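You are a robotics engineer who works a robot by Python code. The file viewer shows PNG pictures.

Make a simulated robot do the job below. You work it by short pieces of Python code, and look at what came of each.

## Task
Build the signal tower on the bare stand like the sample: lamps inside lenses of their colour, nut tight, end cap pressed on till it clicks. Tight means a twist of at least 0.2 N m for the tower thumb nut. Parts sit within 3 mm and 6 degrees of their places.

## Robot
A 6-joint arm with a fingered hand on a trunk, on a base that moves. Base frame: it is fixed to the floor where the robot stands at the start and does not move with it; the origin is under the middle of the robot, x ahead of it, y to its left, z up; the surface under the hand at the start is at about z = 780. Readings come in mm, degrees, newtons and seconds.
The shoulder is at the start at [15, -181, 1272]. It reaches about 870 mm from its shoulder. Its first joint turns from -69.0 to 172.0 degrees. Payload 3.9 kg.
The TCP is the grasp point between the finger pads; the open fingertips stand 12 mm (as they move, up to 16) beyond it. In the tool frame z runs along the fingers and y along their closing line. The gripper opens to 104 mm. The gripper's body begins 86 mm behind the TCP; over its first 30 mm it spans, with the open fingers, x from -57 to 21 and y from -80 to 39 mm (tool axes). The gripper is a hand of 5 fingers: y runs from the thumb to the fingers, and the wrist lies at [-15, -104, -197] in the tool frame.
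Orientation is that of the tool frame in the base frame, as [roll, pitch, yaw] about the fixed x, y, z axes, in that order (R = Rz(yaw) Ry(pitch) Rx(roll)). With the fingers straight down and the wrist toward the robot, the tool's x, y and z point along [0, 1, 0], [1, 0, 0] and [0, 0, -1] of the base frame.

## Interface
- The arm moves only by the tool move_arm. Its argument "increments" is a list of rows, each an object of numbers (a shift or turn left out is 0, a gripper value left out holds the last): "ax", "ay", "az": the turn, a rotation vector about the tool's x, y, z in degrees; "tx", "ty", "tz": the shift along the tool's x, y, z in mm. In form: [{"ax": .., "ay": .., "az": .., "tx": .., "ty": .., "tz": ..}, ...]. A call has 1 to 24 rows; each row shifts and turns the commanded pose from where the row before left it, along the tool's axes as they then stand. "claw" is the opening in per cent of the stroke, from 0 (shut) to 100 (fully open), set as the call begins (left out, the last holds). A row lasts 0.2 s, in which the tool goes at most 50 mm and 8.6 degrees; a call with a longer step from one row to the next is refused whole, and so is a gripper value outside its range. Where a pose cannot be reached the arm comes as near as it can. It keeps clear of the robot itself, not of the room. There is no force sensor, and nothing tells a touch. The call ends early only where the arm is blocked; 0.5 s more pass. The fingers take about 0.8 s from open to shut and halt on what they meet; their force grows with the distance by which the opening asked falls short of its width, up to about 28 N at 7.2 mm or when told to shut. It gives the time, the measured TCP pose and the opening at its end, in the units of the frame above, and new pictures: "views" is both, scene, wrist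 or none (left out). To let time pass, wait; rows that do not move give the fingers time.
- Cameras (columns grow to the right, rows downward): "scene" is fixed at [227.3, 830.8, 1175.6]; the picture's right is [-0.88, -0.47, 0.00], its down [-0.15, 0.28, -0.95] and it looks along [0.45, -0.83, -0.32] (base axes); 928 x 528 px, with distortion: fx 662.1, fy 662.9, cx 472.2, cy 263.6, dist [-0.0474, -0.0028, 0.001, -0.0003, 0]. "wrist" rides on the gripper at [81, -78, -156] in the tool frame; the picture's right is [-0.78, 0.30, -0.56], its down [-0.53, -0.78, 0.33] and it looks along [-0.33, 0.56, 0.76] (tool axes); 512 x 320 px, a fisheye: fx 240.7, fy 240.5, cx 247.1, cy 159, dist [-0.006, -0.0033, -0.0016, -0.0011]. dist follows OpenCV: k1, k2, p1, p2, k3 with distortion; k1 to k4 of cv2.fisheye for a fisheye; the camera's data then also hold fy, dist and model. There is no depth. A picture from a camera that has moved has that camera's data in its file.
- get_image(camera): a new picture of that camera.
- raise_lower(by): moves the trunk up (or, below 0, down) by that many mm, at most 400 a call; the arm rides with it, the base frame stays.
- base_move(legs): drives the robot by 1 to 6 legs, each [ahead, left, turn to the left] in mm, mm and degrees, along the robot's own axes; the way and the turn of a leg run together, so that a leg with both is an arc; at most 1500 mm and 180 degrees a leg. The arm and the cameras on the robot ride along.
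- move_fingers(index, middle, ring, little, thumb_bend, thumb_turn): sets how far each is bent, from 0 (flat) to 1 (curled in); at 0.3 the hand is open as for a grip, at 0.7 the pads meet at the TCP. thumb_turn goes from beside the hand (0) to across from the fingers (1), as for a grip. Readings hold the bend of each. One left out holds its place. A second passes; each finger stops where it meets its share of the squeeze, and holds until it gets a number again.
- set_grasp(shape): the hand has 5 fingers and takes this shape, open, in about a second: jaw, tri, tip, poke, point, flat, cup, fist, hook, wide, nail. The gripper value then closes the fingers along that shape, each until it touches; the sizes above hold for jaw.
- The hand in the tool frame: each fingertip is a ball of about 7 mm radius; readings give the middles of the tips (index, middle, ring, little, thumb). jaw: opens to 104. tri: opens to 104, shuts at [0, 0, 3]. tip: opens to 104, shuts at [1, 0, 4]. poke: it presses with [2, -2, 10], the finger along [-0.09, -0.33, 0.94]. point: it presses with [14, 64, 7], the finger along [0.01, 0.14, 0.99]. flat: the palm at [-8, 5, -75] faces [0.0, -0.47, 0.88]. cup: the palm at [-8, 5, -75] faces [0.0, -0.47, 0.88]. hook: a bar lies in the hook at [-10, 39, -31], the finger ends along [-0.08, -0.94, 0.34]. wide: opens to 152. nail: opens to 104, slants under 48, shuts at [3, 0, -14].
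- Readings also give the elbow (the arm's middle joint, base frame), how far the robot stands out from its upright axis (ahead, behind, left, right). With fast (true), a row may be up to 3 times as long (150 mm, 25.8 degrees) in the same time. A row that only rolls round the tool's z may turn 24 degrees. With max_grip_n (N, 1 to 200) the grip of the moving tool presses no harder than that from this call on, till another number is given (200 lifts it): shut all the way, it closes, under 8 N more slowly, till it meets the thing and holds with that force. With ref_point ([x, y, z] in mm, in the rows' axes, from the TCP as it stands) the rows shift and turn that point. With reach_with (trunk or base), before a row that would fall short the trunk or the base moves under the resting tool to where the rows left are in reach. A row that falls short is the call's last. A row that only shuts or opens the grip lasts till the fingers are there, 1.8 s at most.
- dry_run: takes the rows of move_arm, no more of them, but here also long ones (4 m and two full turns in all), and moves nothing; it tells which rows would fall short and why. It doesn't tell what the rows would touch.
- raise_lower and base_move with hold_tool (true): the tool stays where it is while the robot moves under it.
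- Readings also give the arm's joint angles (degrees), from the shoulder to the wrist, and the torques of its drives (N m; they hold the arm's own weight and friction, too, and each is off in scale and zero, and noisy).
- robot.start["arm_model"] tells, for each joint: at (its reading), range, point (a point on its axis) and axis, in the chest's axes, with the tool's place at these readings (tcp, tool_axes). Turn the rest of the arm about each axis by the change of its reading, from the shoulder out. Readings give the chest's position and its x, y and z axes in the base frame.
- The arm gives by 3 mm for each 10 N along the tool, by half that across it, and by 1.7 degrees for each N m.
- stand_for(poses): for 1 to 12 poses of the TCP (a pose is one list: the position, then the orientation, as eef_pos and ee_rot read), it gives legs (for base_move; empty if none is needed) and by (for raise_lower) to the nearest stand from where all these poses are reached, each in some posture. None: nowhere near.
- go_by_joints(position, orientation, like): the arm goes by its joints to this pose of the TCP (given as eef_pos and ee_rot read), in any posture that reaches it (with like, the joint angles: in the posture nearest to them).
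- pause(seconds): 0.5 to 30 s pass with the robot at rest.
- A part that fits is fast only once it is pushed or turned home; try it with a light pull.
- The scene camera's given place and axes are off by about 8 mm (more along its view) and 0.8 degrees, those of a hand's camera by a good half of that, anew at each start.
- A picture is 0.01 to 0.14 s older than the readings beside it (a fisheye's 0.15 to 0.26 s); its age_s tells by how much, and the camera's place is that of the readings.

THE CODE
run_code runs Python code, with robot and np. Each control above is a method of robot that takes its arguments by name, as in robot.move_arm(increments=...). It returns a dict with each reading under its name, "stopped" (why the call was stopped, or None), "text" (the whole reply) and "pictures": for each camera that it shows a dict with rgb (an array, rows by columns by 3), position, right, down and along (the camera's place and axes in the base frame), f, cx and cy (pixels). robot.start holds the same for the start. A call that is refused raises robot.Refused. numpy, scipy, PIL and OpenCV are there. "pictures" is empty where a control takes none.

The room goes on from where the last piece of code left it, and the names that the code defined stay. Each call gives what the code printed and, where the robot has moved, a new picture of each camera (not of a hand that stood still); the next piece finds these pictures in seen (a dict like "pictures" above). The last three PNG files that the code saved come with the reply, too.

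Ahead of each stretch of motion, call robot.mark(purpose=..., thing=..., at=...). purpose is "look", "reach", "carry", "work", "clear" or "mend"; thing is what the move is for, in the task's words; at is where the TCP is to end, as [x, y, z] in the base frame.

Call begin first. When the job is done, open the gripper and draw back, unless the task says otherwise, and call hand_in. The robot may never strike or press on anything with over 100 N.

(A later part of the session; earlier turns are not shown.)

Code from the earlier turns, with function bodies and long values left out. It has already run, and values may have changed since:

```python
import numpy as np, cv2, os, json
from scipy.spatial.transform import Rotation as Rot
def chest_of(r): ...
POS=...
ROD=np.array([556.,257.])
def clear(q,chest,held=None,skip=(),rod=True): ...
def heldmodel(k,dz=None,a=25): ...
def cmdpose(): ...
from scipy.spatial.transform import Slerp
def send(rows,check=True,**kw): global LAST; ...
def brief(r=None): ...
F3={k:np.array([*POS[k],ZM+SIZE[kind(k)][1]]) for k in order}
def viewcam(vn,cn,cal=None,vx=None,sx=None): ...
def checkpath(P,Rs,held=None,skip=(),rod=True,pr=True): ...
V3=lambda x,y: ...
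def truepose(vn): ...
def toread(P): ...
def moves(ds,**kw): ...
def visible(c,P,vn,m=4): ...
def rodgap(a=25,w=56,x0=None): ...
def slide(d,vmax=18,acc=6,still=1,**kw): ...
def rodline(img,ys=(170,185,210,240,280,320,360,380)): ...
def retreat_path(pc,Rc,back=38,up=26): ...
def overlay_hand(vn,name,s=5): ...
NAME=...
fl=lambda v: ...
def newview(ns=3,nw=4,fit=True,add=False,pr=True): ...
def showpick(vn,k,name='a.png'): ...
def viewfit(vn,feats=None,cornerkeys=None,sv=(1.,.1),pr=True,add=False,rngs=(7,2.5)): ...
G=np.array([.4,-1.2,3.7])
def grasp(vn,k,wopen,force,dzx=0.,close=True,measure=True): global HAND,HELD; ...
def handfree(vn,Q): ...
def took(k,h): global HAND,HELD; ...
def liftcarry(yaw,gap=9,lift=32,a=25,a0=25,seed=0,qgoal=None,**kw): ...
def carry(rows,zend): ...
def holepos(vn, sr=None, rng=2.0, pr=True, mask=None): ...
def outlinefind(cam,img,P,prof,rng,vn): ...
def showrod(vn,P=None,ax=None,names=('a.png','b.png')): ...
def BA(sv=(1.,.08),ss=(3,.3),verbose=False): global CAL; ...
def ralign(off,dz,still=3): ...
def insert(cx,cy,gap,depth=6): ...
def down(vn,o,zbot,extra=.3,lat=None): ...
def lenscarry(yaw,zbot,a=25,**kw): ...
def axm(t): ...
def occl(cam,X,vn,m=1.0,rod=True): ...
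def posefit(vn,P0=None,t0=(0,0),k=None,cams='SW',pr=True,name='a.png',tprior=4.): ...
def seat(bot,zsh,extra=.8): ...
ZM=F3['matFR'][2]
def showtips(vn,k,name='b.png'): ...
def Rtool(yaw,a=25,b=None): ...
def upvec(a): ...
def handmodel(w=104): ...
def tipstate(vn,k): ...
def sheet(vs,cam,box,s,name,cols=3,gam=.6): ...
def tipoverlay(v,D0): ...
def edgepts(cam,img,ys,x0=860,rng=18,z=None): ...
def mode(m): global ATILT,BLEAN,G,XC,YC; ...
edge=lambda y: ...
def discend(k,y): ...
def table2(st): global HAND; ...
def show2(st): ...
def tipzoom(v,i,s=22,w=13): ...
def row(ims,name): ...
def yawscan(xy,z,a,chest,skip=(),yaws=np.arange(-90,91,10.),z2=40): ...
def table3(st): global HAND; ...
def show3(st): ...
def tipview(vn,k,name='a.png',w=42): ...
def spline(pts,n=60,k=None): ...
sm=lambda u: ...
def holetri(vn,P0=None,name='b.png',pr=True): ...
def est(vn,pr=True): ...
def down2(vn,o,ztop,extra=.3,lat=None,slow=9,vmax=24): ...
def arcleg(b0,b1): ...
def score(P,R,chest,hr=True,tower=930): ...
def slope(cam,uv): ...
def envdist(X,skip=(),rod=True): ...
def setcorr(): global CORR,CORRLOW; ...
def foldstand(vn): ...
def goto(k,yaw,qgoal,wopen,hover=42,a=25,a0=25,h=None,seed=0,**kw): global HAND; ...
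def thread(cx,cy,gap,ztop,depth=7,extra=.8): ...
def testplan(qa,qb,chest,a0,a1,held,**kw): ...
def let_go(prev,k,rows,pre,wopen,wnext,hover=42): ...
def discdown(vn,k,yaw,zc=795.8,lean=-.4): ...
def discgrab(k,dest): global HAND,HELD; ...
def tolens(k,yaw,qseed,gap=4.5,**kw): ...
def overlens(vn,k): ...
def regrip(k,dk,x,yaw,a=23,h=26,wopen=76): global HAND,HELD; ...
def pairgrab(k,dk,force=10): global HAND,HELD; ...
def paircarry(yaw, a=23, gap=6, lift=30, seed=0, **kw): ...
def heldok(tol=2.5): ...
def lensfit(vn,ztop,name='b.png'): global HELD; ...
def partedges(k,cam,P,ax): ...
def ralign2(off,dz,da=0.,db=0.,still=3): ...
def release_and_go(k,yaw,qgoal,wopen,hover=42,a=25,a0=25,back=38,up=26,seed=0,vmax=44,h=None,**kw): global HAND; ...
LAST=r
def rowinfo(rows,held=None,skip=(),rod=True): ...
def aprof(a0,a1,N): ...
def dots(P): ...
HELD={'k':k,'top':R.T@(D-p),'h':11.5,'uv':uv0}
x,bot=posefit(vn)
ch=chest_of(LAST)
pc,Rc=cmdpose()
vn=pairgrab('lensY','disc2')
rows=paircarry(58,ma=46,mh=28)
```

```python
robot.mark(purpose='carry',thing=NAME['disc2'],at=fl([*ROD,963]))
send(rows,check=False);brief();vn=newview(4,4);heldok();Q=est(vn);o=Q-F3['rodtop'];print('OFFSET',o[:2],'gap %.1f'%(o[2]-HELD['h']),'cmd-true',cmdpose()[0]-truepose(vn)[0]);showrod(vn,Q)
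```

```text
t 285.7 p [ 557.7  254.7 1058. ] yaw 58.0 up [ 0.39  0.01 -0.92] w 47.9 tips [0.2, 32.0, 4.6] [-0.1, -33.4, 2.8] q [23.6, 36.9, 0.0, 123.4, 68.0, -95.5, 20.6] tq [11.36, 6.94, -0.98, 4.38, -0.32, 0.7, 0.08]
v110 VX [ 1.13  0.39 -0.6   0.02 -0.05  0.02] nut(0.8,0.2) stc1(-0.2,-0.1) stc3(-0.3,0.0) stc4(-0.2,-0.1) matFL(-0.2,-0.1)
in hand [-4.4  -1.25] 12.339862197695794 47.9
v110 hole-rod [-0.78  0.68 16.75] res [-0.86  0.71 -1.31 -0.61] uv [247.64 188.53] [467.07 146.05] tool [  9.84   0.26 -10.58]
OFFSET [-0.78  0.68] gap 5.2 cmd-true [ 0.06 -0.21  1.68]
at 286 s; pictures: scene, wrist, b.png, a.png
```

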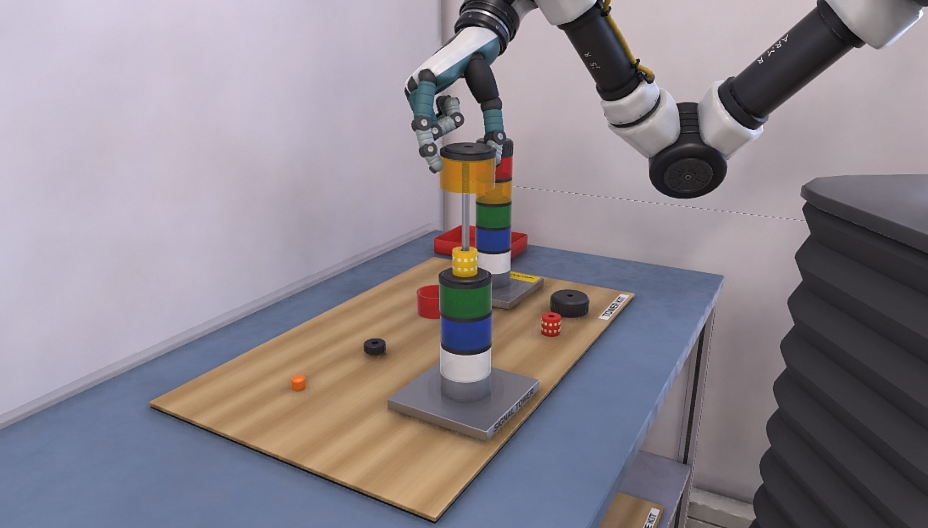

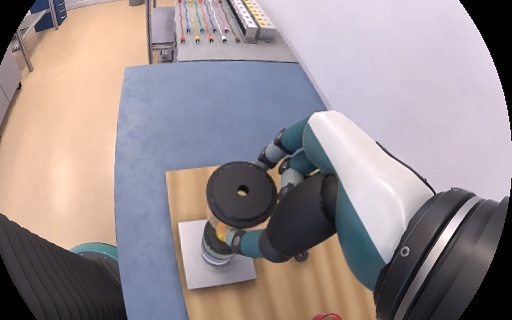

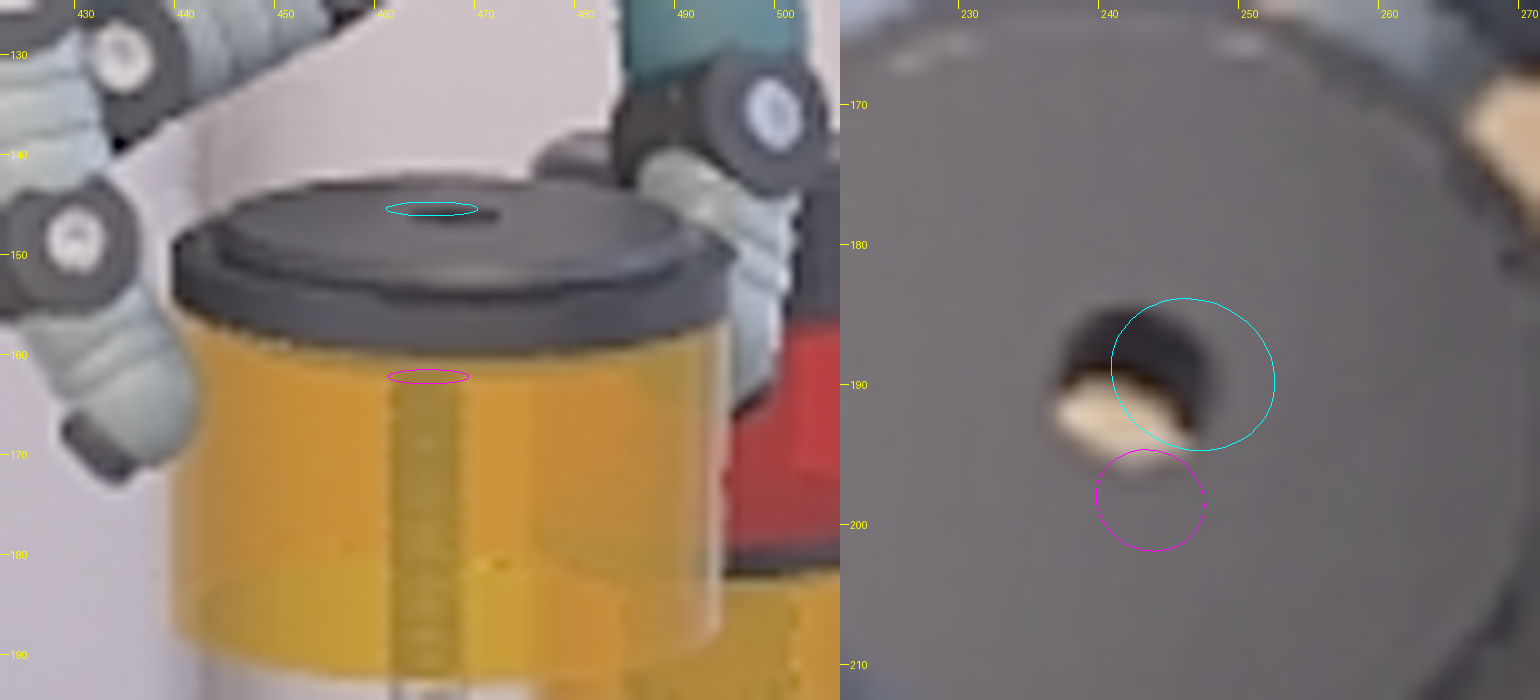

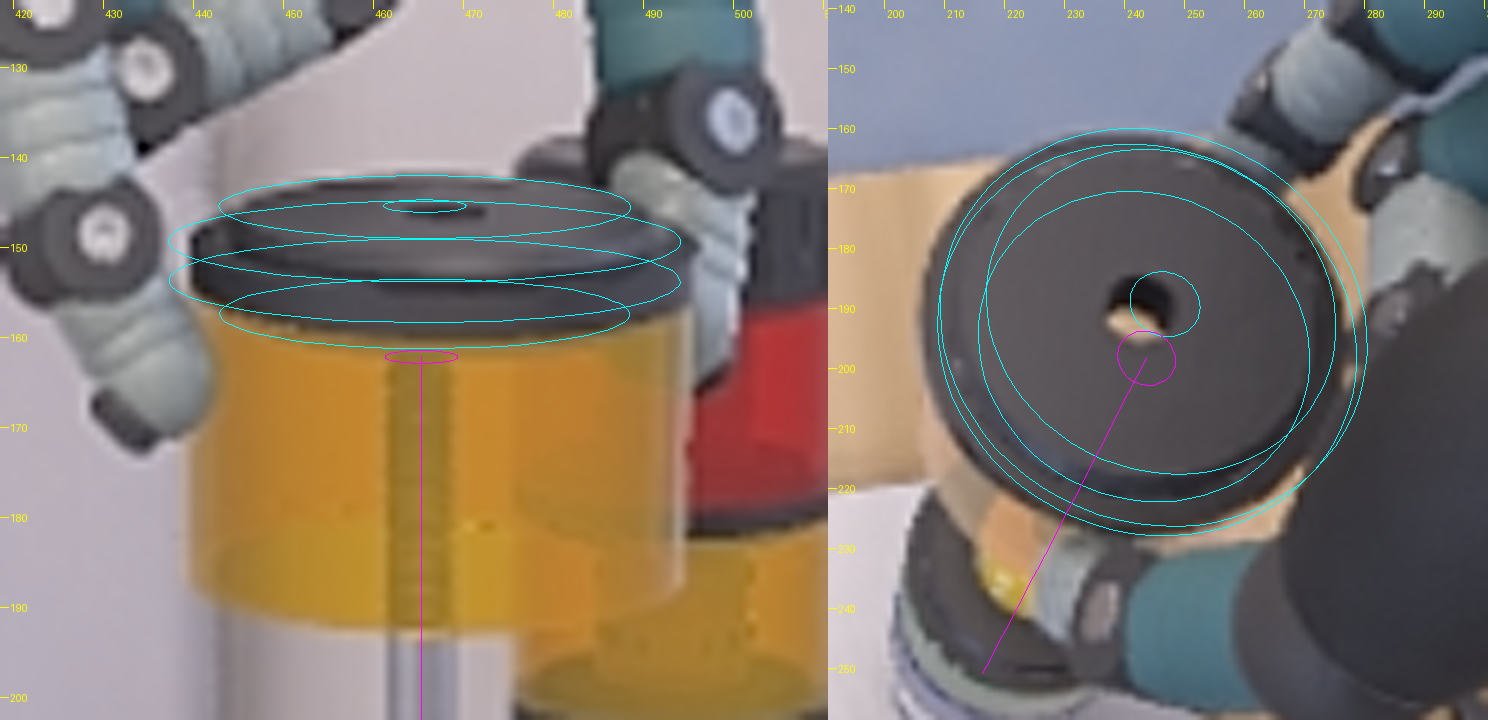

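```python
p,R=truepose(vn);c=viewcam(vn,'W');P0=c.atz(np.array([242.4,190.2]),Q[2]);Q=holetri(vn,P0);HELD['top']=R.T@(Q-p);HELD['uv']=c.proj(Q);print(HELD)
x,bot=posefit(vn,P0=Q);PAIR=True;x2,bot2=lensfit(vn,0,name='c.png');PAIR=False
```

```text
v110 hole-rod [-3.78  1.01 16.33] res [ 0.13 -0.11  0.21  0.09] uv [242.65 189.75] [468.06 146.06] tool [12.18 -1.06 -9.14]
{'k': 'disc2', 'lens': 'lensY', 'top': array([12.18, -1.06, -9.14]), 'h': 11.5, 'uv': array([242.78, 189.64])}
v110 top-rod [-3.63  1.08] z 1071.0 bottom-rod [-3.25  0.66] z 1059.5 tilt [-2.1  -1.85] tool [12.01 -0.92 -8.97] score 27.88
v110 top-rod [-2.82  0.4 ] z 1063.6 bottom-rod [-1.13 -0.9 ] z 1030.7 tilt [-2.27 -2.95] tool [ 8.18 -1.09 -2.58] score 22.79
at 286 s; pictures: b.png, a.png, c.png
```

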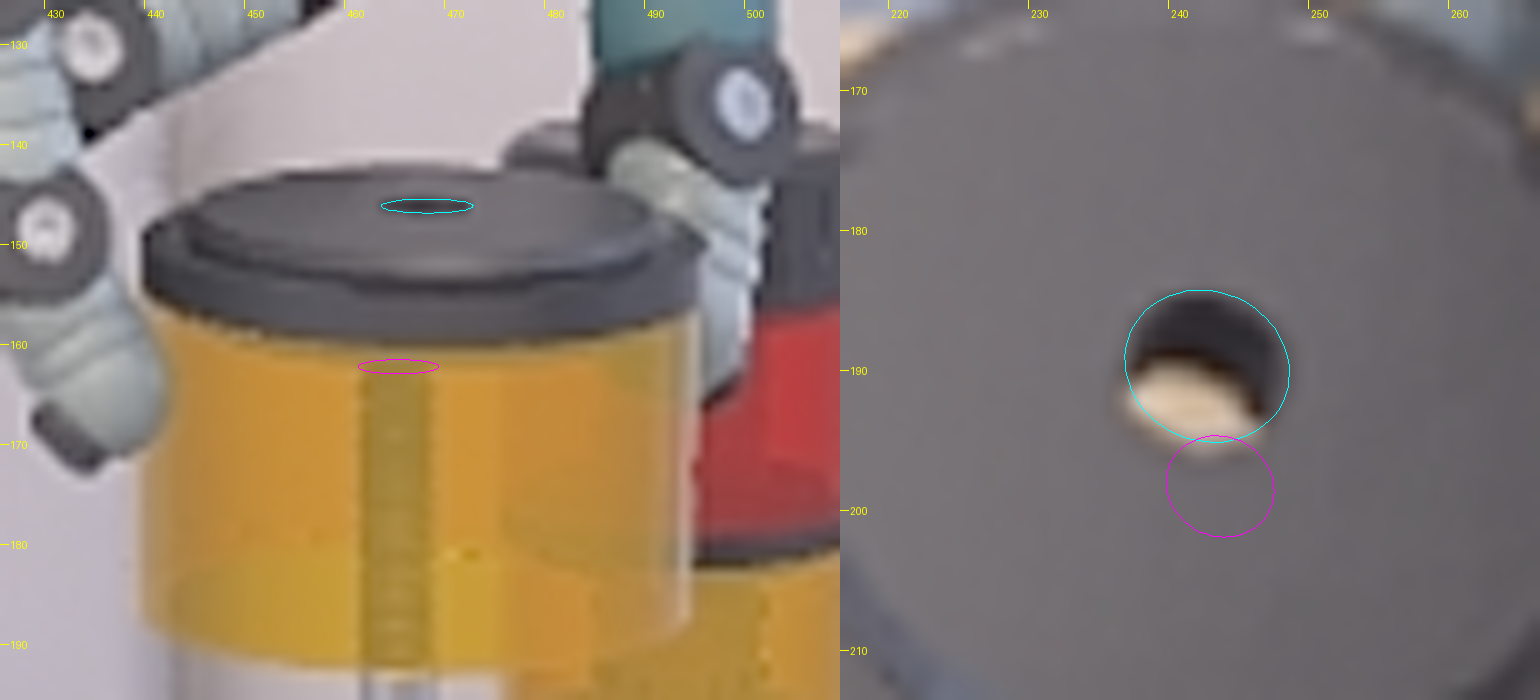

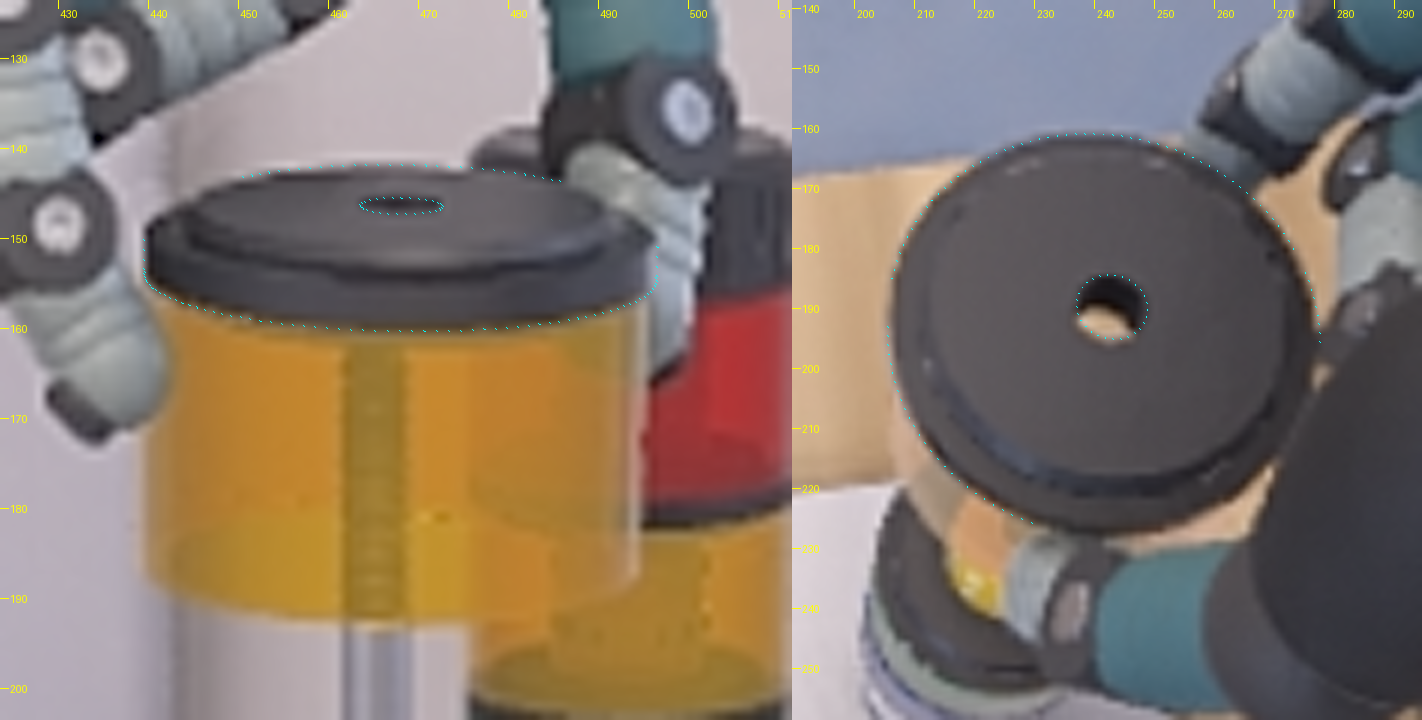

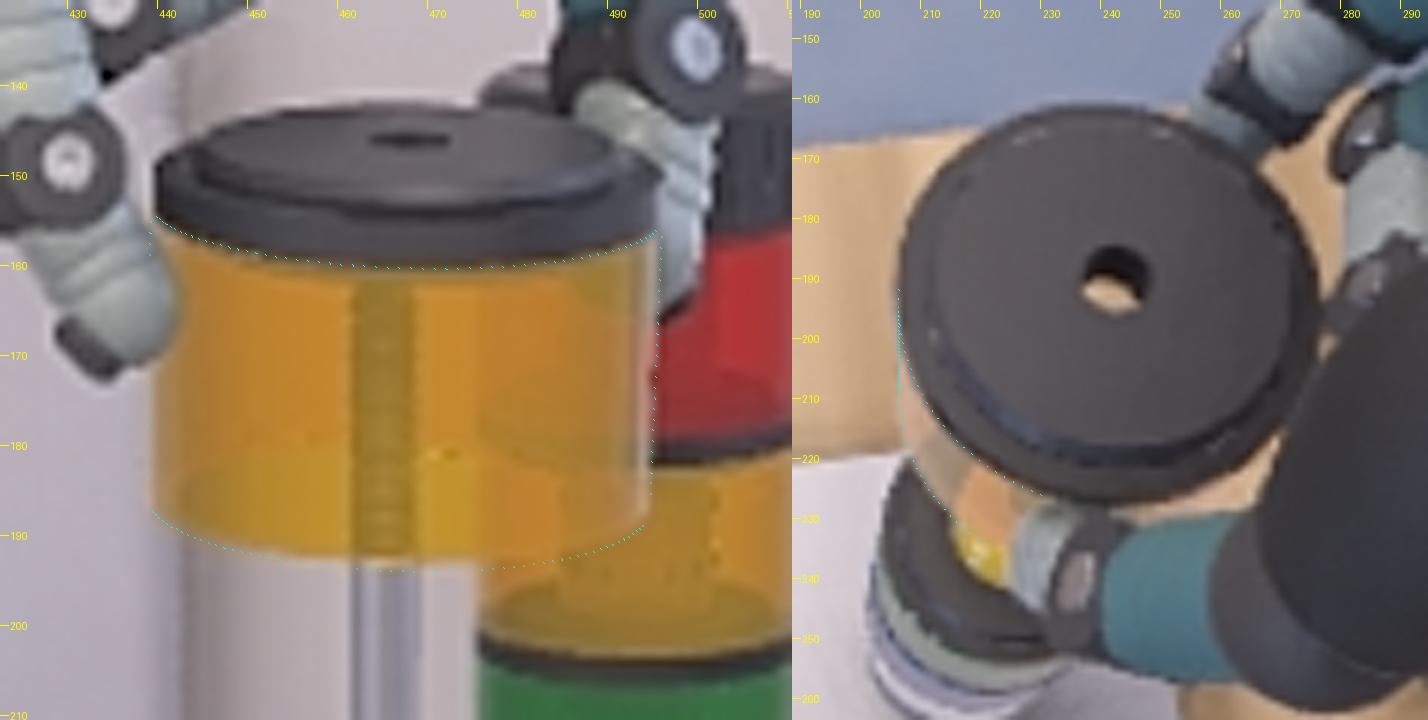

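```python
vn,o=ralign2([-3.1,.25],-2.0,da=2.8);x,bot=posefit(vn,P0=F3['rodtop']+o);PAIR=True;x2,bot2=lensfit(vn,0,name='c.png');PAIR=False;brief()
```

```text
v111 VX [ 1.34 -2.42  0.23 -0.08 -0.08 -0.03] nut(-0.2,-0.6) stc1(-0.2,0.4) stc3(-0.0,-0.0) stc4(-0.1,0.1) matFL(0.2,0.0)
v111 hole-rod [-0.55  0.69 14.07] res [ 0.2  -0.17  0.32  0.14] uv [242.53 189.74] [465.23 148.01] tool [12.03 -0.78 -8.7 ]
OFFSET [-0.55  0.69] gap 2.6 cmd-true [-0.    0.1   1.47]
v111 top-rod [-0.44  0.72] z 1068.9 bottom-rod [-0.5   0.63] z 1057.4 tilt [-0.49  0.28] tool [11.94 -0.69 -8.66] score 28.06
v111 top-rod [0.09 0.05] z 1061.5 bottom-rod [ 0.43 -0.54] z 1028.5 tilt [-1.02 -0.58] tool [ 8.01 -1.04 -2.37] score 22.34
t 286.6 p [ 559.2  254.6 1056.6] yaw 58.0 up [ 0.44  0.01 -0.9 ] w 47.9 tips [0.2, 32.0, 4.6] [-0.1, -33.4, 2.8] q [23.1, 38.4, 0.0, 121.6, 71.0, -92.9, 20.6] tq [11.19, 7.28, -1.09, 4.54, -0.37, 0.68, 0.0]
at 287 s; pictures: scene, wrist, b.png, a.png, c.png
```

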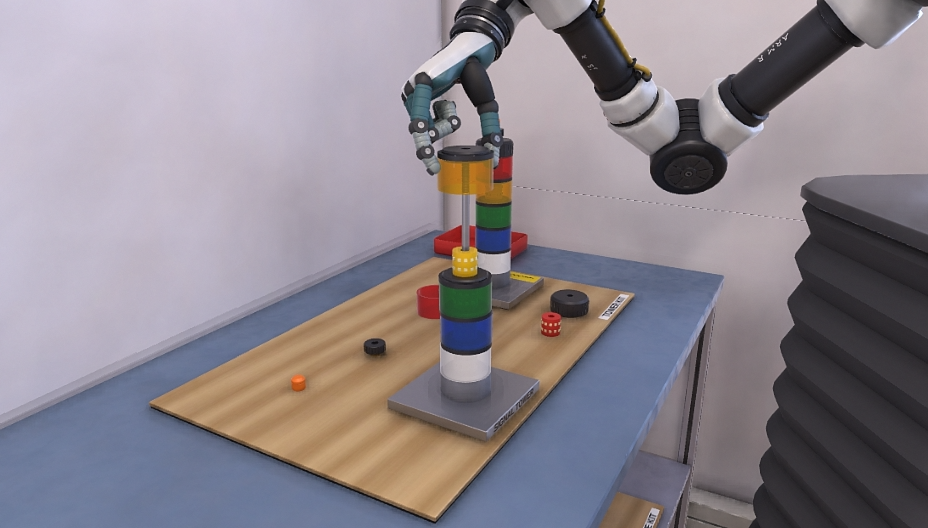

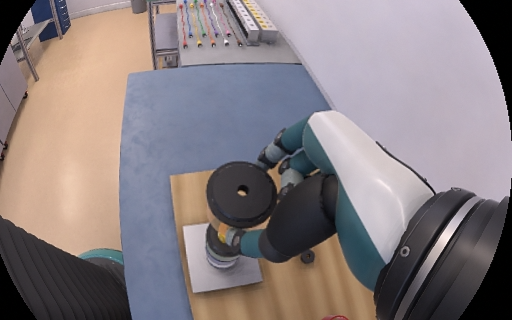

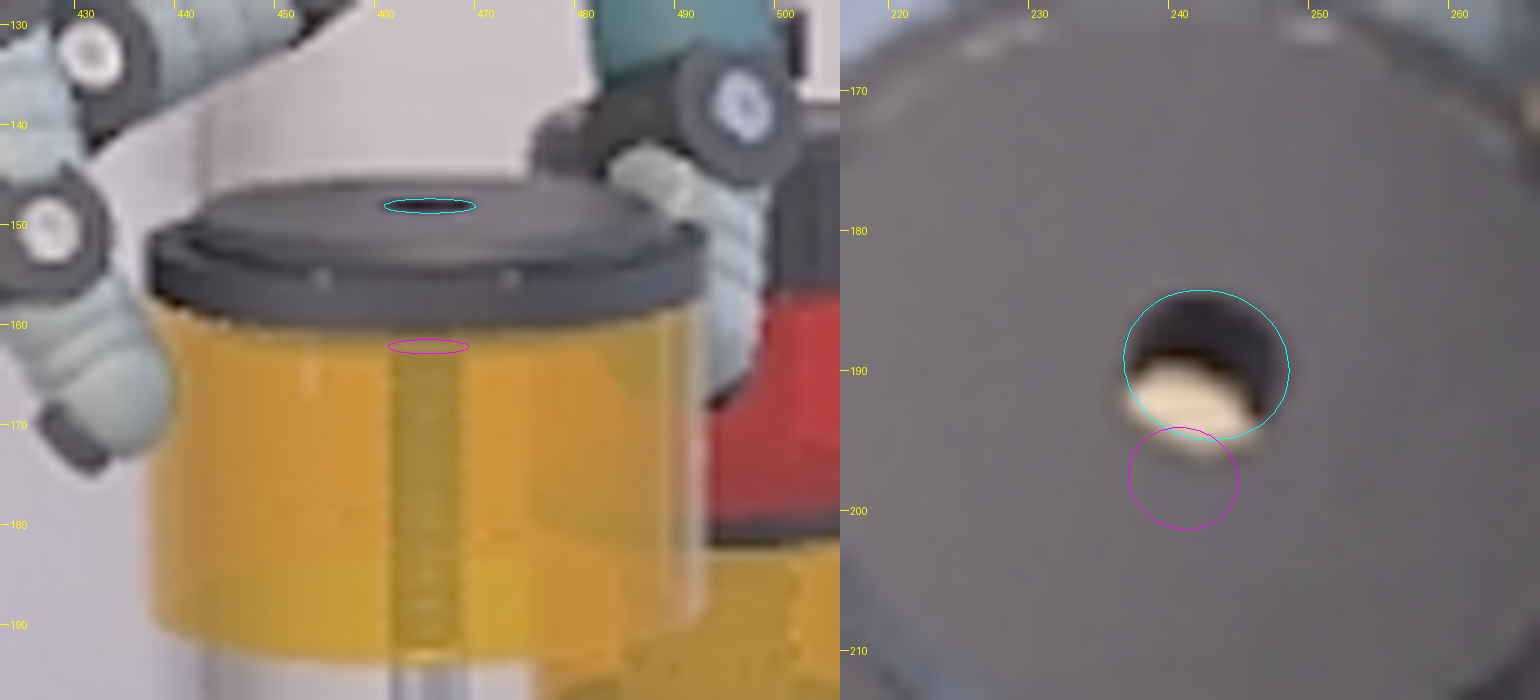

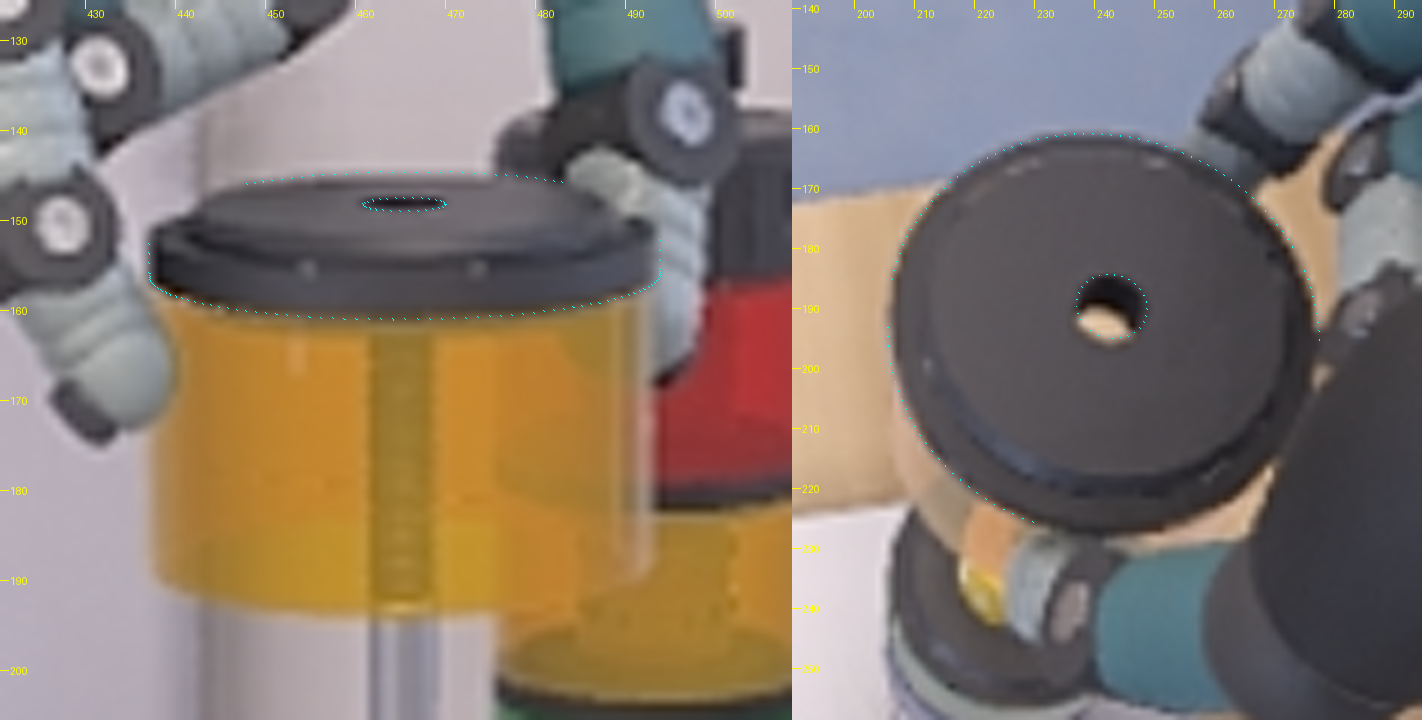

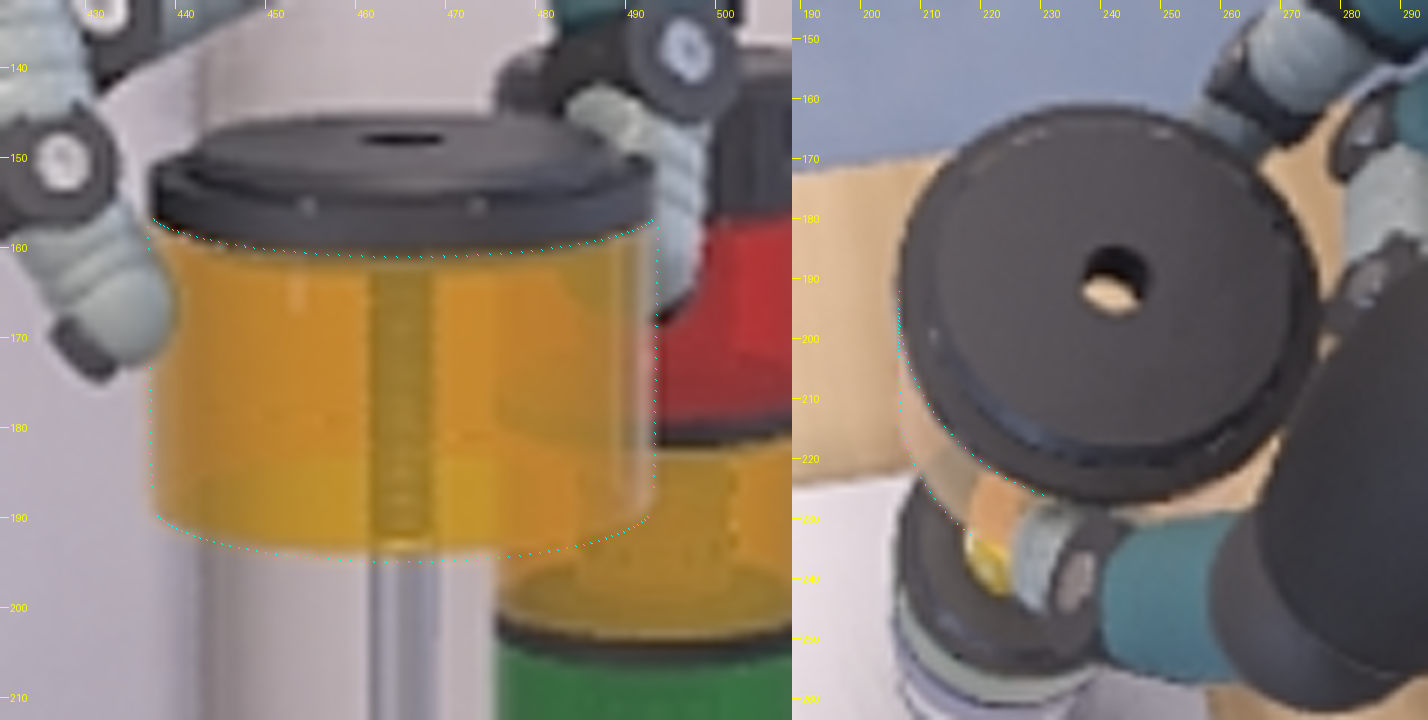

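```python
vn,o,cm=insert(.3,-.3,2.6,depth=9);p,R=truepose(vn);print('shift in hand',R.T@(F3['rodtop']+o-p)-HELD['top'])
```

```text
v112 VX [ 0.57 -0.08 -0.38  0.01 -0.01 -0.04] nut(0.5,-0.9) stc1(-0.4,0.4) stc3(-0.1,0.0) stc4(-0.3,-0.0) matFL(-0.0,0.5)
v112 hole-rod [-0.14  0.28  4.11] res [ 0.33 -0.28  0.52  0.22] uv [242.78 189.73] [464.86 157.92] tool [12.19 -1.02 -9.59]
OFFSET [-0.14  0.28] gap -7.4 hand sank 10.8 cmd-true [ 0.1  -0.07  0.7 ]
t 288.1 p [ 561.1  255.3 1047.2] yaw 57.9 up [ 0.43  0.01 -0.9 ] w 47.9 tips [0.2, 32.0, 4.6] [-0.1, -33.4, 2.8] q [21.9, 38.1, 0.0, 121.2, 70.3, -92.0, 19.5] tq [11.4, 7.12, -0.78, 4.66, -0.3, 0.7, 0.07]
shift in hand [ 0.01  0.03 -0.45]
at 288 s; pictures: scene, wrist, b.png, a.png
```

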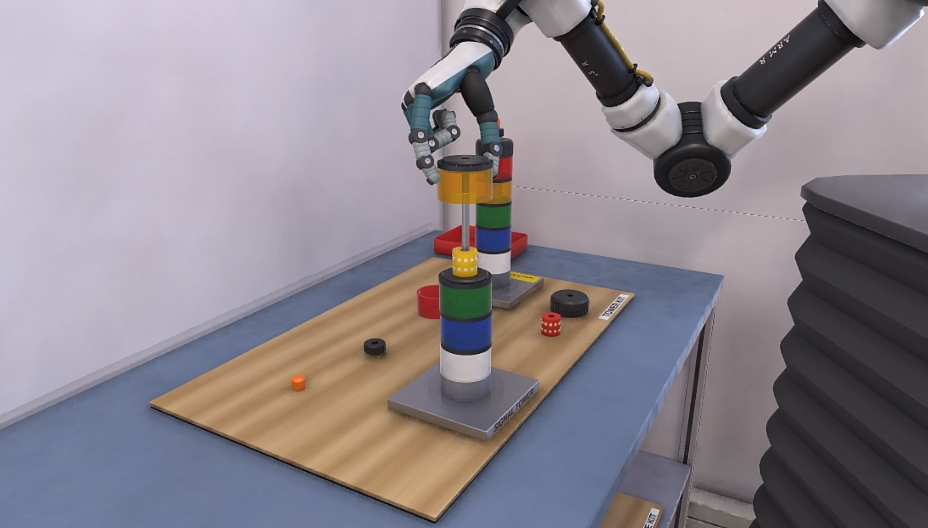

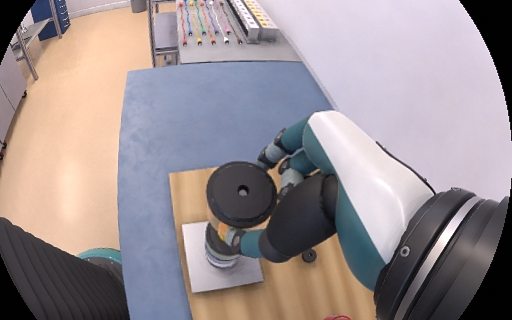

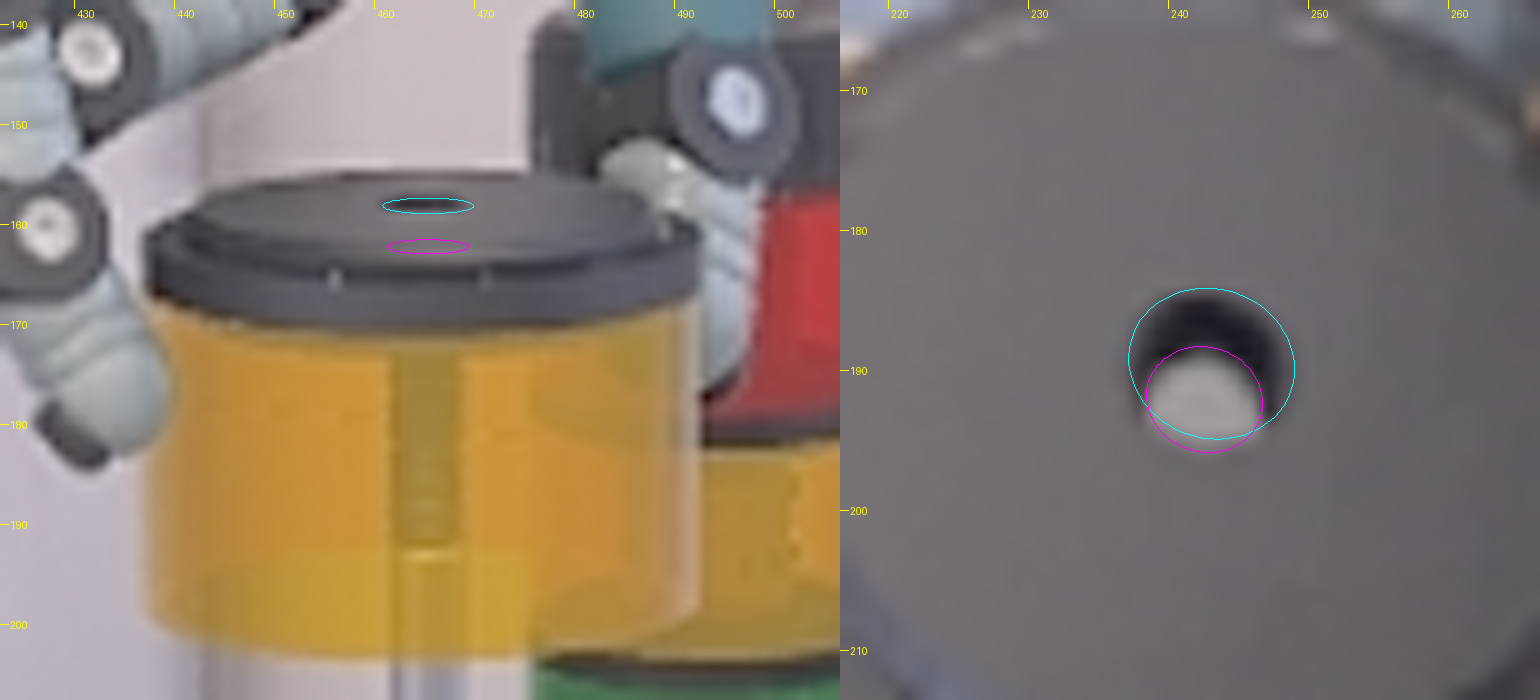

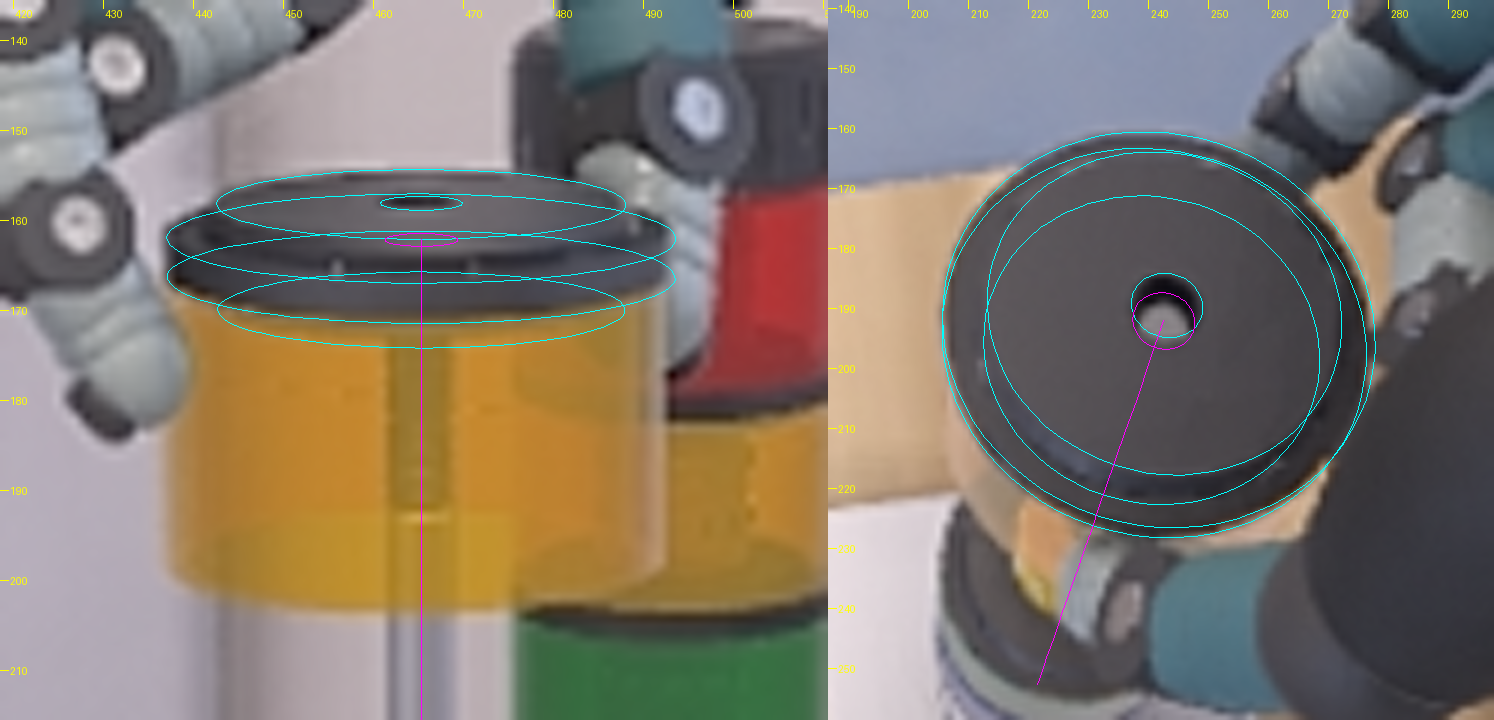

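```python
vn=down2(vn,o,983.6,extra=0,lat=np.array([.2,-.7]),slow=3);PAIR=True;x,bot=lensfit(vn,0)
```

```text
rows 7 ikerr 0.2 {'arm': 82, 'hand': 158, 'own': 149, 'sv': 61, 'jm': 23, 'L': 69, 'turn': 0} max dq [2. 1. 0. 1. 1. 1. 2.]
t 290.2 p [560.8 254.3 970.3] yaw 58.1 up [ 0.44  0.01 -0.9 ] w 47.9 tips [0.2, 32.0, 4.6] [-0.2, -32.1, 3.1] q [14.0, 33.7, 0.0, 116.9, 64.4, -86.1, 10.4] tq [11.23, 7.55, -0.89, 5.81, -0.21, 0.65, 0.06]
v113 VX [-0.74 -0.7  -1.08 -0.02  0.1  -0.02] nut(0.3,-0.3) stc3(-0.1,0.0) stc4(-0.3,0.0) matFL(0.2,0.2)
top of part by hand [  0.21  -1.38 982.69] should be 983.6 cmd-true [-0.19  0.82  1.21] rod [np.float64(-0.25), np.float64(-0.25), np.float64(-0.05)]
v113 top-rod [ 0.82 -1.5 ] z 975.2 bottom-rod [ 0.62 -1.25] z 942.2 tilt [0.44 0.35] tool [ 8.4  -0.87 -2.66] score 23.99
at 290 s; pictures: scene, wrist, a.png, b.png
```

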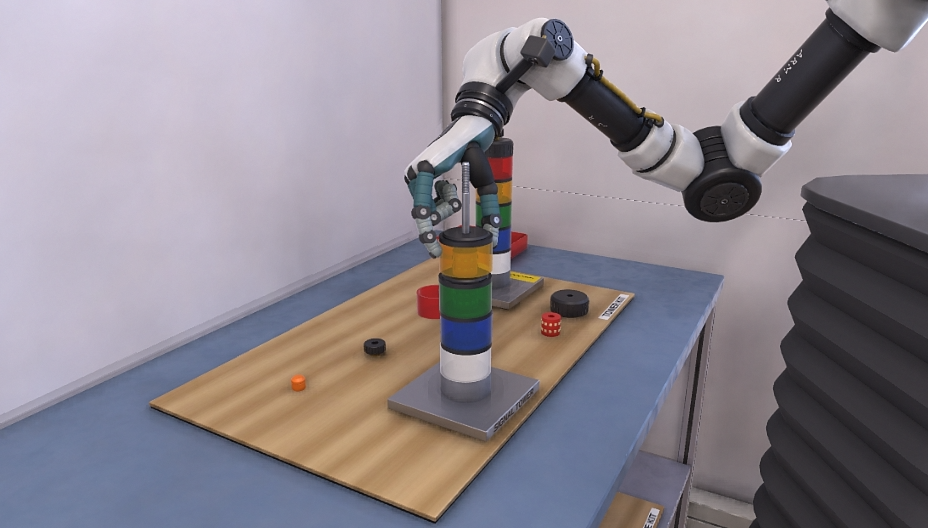

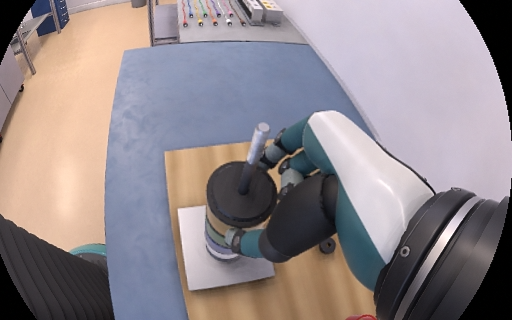

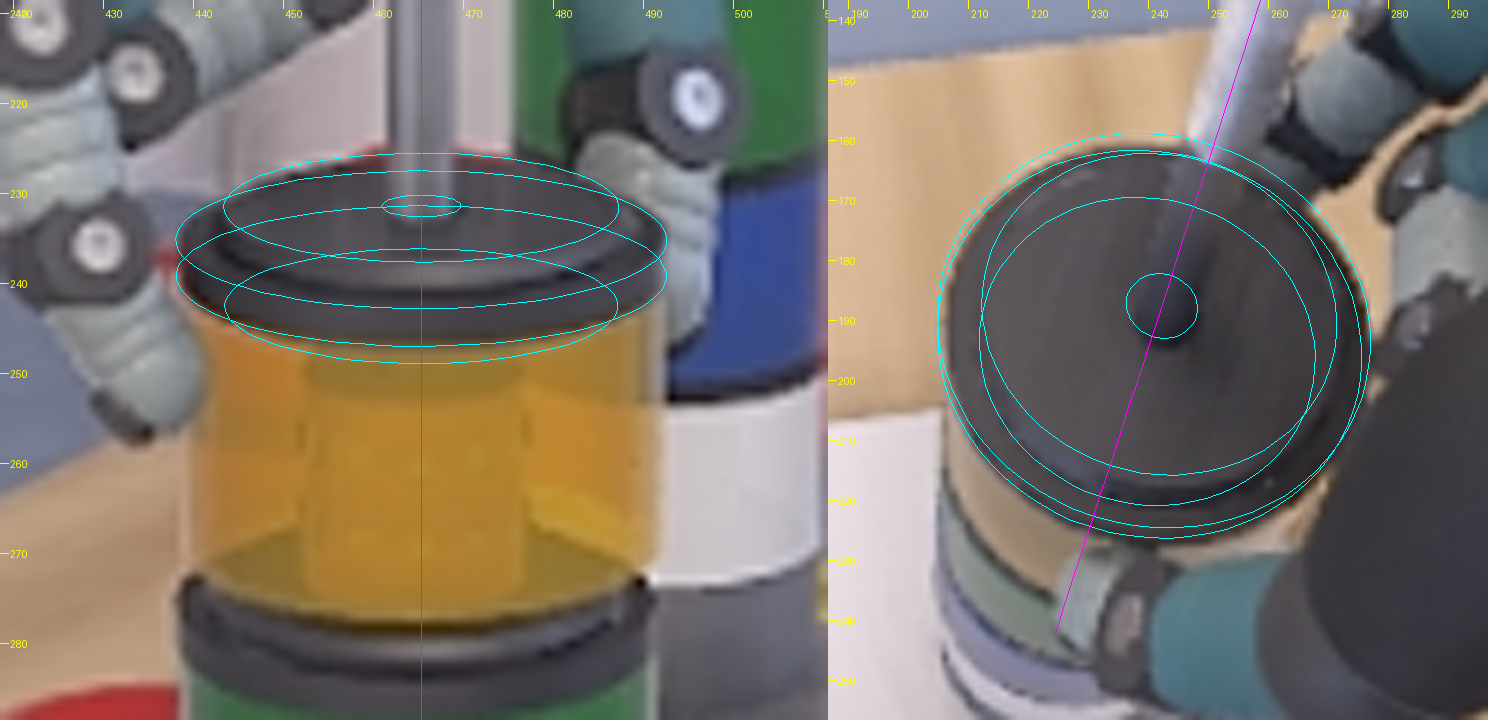

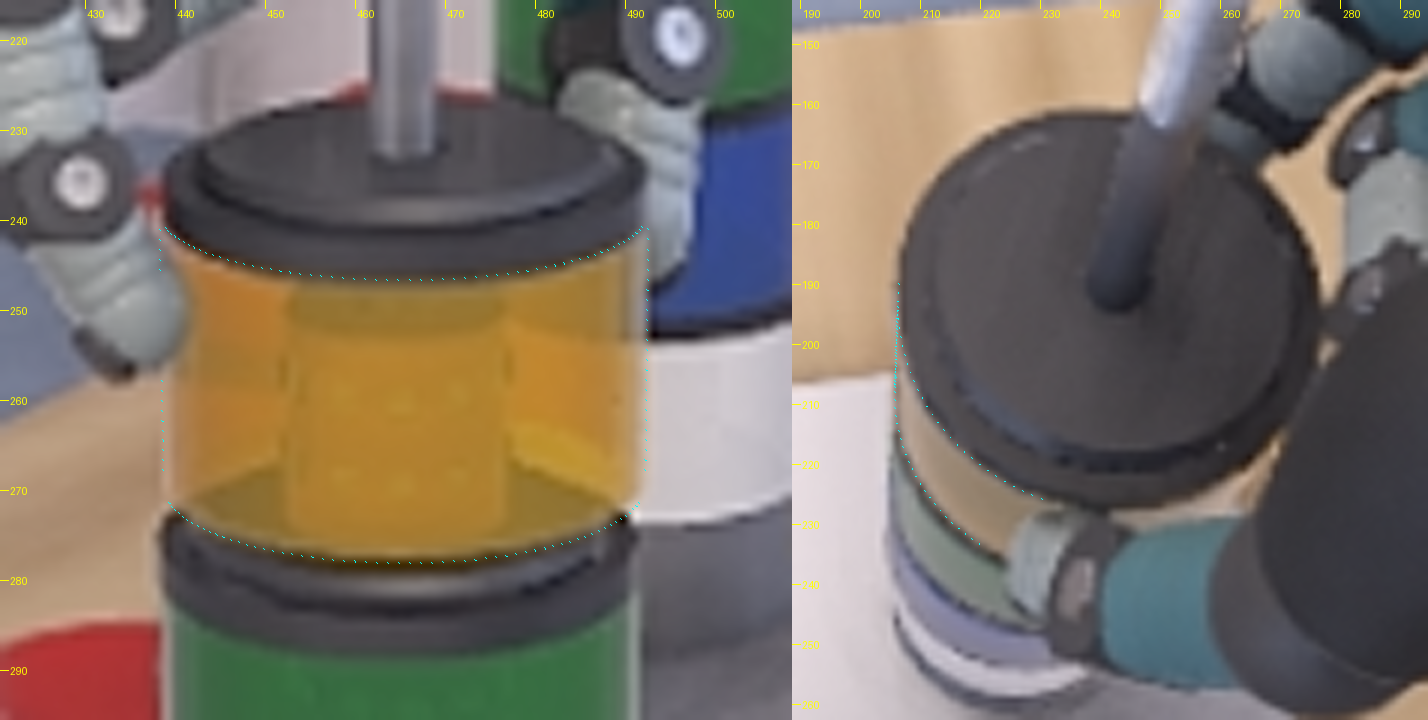

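```python
cm=moves([[-.2,.7,-.5],[0,.2,-1.4],[0,0,-1.9],[0,0,-1.7],[0,0,-1.2],[0,0,0],[0,0,0]]);brief();vn=newview(4,4);x,bot=lensfit(vn,0)
ch=chest_of(LAST);TOWER=977;LAMPTOP=977;HAND=handmodel(46);oR=yawscan(POS['lampR'],ZM+16,25,ch,skip=('lampR',),yaws=np.r_[np.arange(-60,-19,10.),np.arange(45,81,5.)])
```

```text
t 291.7 p [560.9 254.5 962.9] yaw 58.0 up [ 0.43  0.01 -0.9 ] w 47.9 tips [0.2, 32.0, 4.6] [-0.2, -32.1, 3.1] q [13.6, 32.7, 0.0, 116.3, 63.4, -85.8, 9.5] tq [9.59, 7.47, -1.0, 5.54, -0.21, 0.47, 0.03]
v114 VX [ 0.61 -0.95 -0.17 -0.04 -0.02 -0.01] nut(-0.0,-0.1) stc3(-0.2,-0.1) stc4(-0.2,0.1) matFL(0.3,0.1)
v114 top-rod [0.35 0.48] z 968.3 bottom-rod [0.49 1.19] z 935.3 tilt [ 1.24 -0.25] tool [ 7.88 -0.74 -1.74] score 22.93
-60.0 [-21.  11.   0. 114. -32. -78. 112.] {'arm': 108, 'hand': 4, 'own': 42, 'sv': 77, 'jm': 23, 'tall': 99}
-50.0 [-25.  16.   0. 117. -26. -71. 108.] {'arm': 109, 'hand': 3, 'own': 76, 'sv': 69, 'jm': 20, 'tall': 98}
-40.0 [-29.  22.   0. 118. -21. -64. 105.] {'arm': 110, 'hand': 3, 'own': 107, 'sv': 60, 'jm': 18, 'tall': 95}
-30.0 [-33.  29.   0. 118. -15. -56. 103.] {'arm': 111, 'hand': 3, 'own': 139, 'sv': 47, 'jm': 18, 'tall': 93}
-20.0 [-38.  37.   0. 118. -10. -48. 101.] {'arm': 81, 'hand': 5, 'own': 162, 'sv': 31, 'jm': 19, 'tall': 89}
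55.0 [-27.  69.   0. 101. 108. -38. -28.] {'arm': 52, 'hand': 9, 'own': 253, 'sv': 13, 'jm': 24, 'tall': 51}
60.0 [-23.  66.   0.  99. 107. -45. -32.] {'arm': 40, 'hand': 9, 'own': 249, 'sv': 22, 'jm': 34, 'tall': 46}
65.0 [-19.  64.   0.  96. 106. -53. -36.] {'arm': 27, 'hand': 9, 'own': 243, 'sv': 31, 'jm': 40, 'tall': 38}
70.0 [-14.  61.   0.  94. 104. -60. -40.] {'arm': 15, 'hand': 9, 'own': 234, 'sv': 38, 'jm': 45, 'tall': 30}
at 292 s; pictures: scene, wrist, b.png
```

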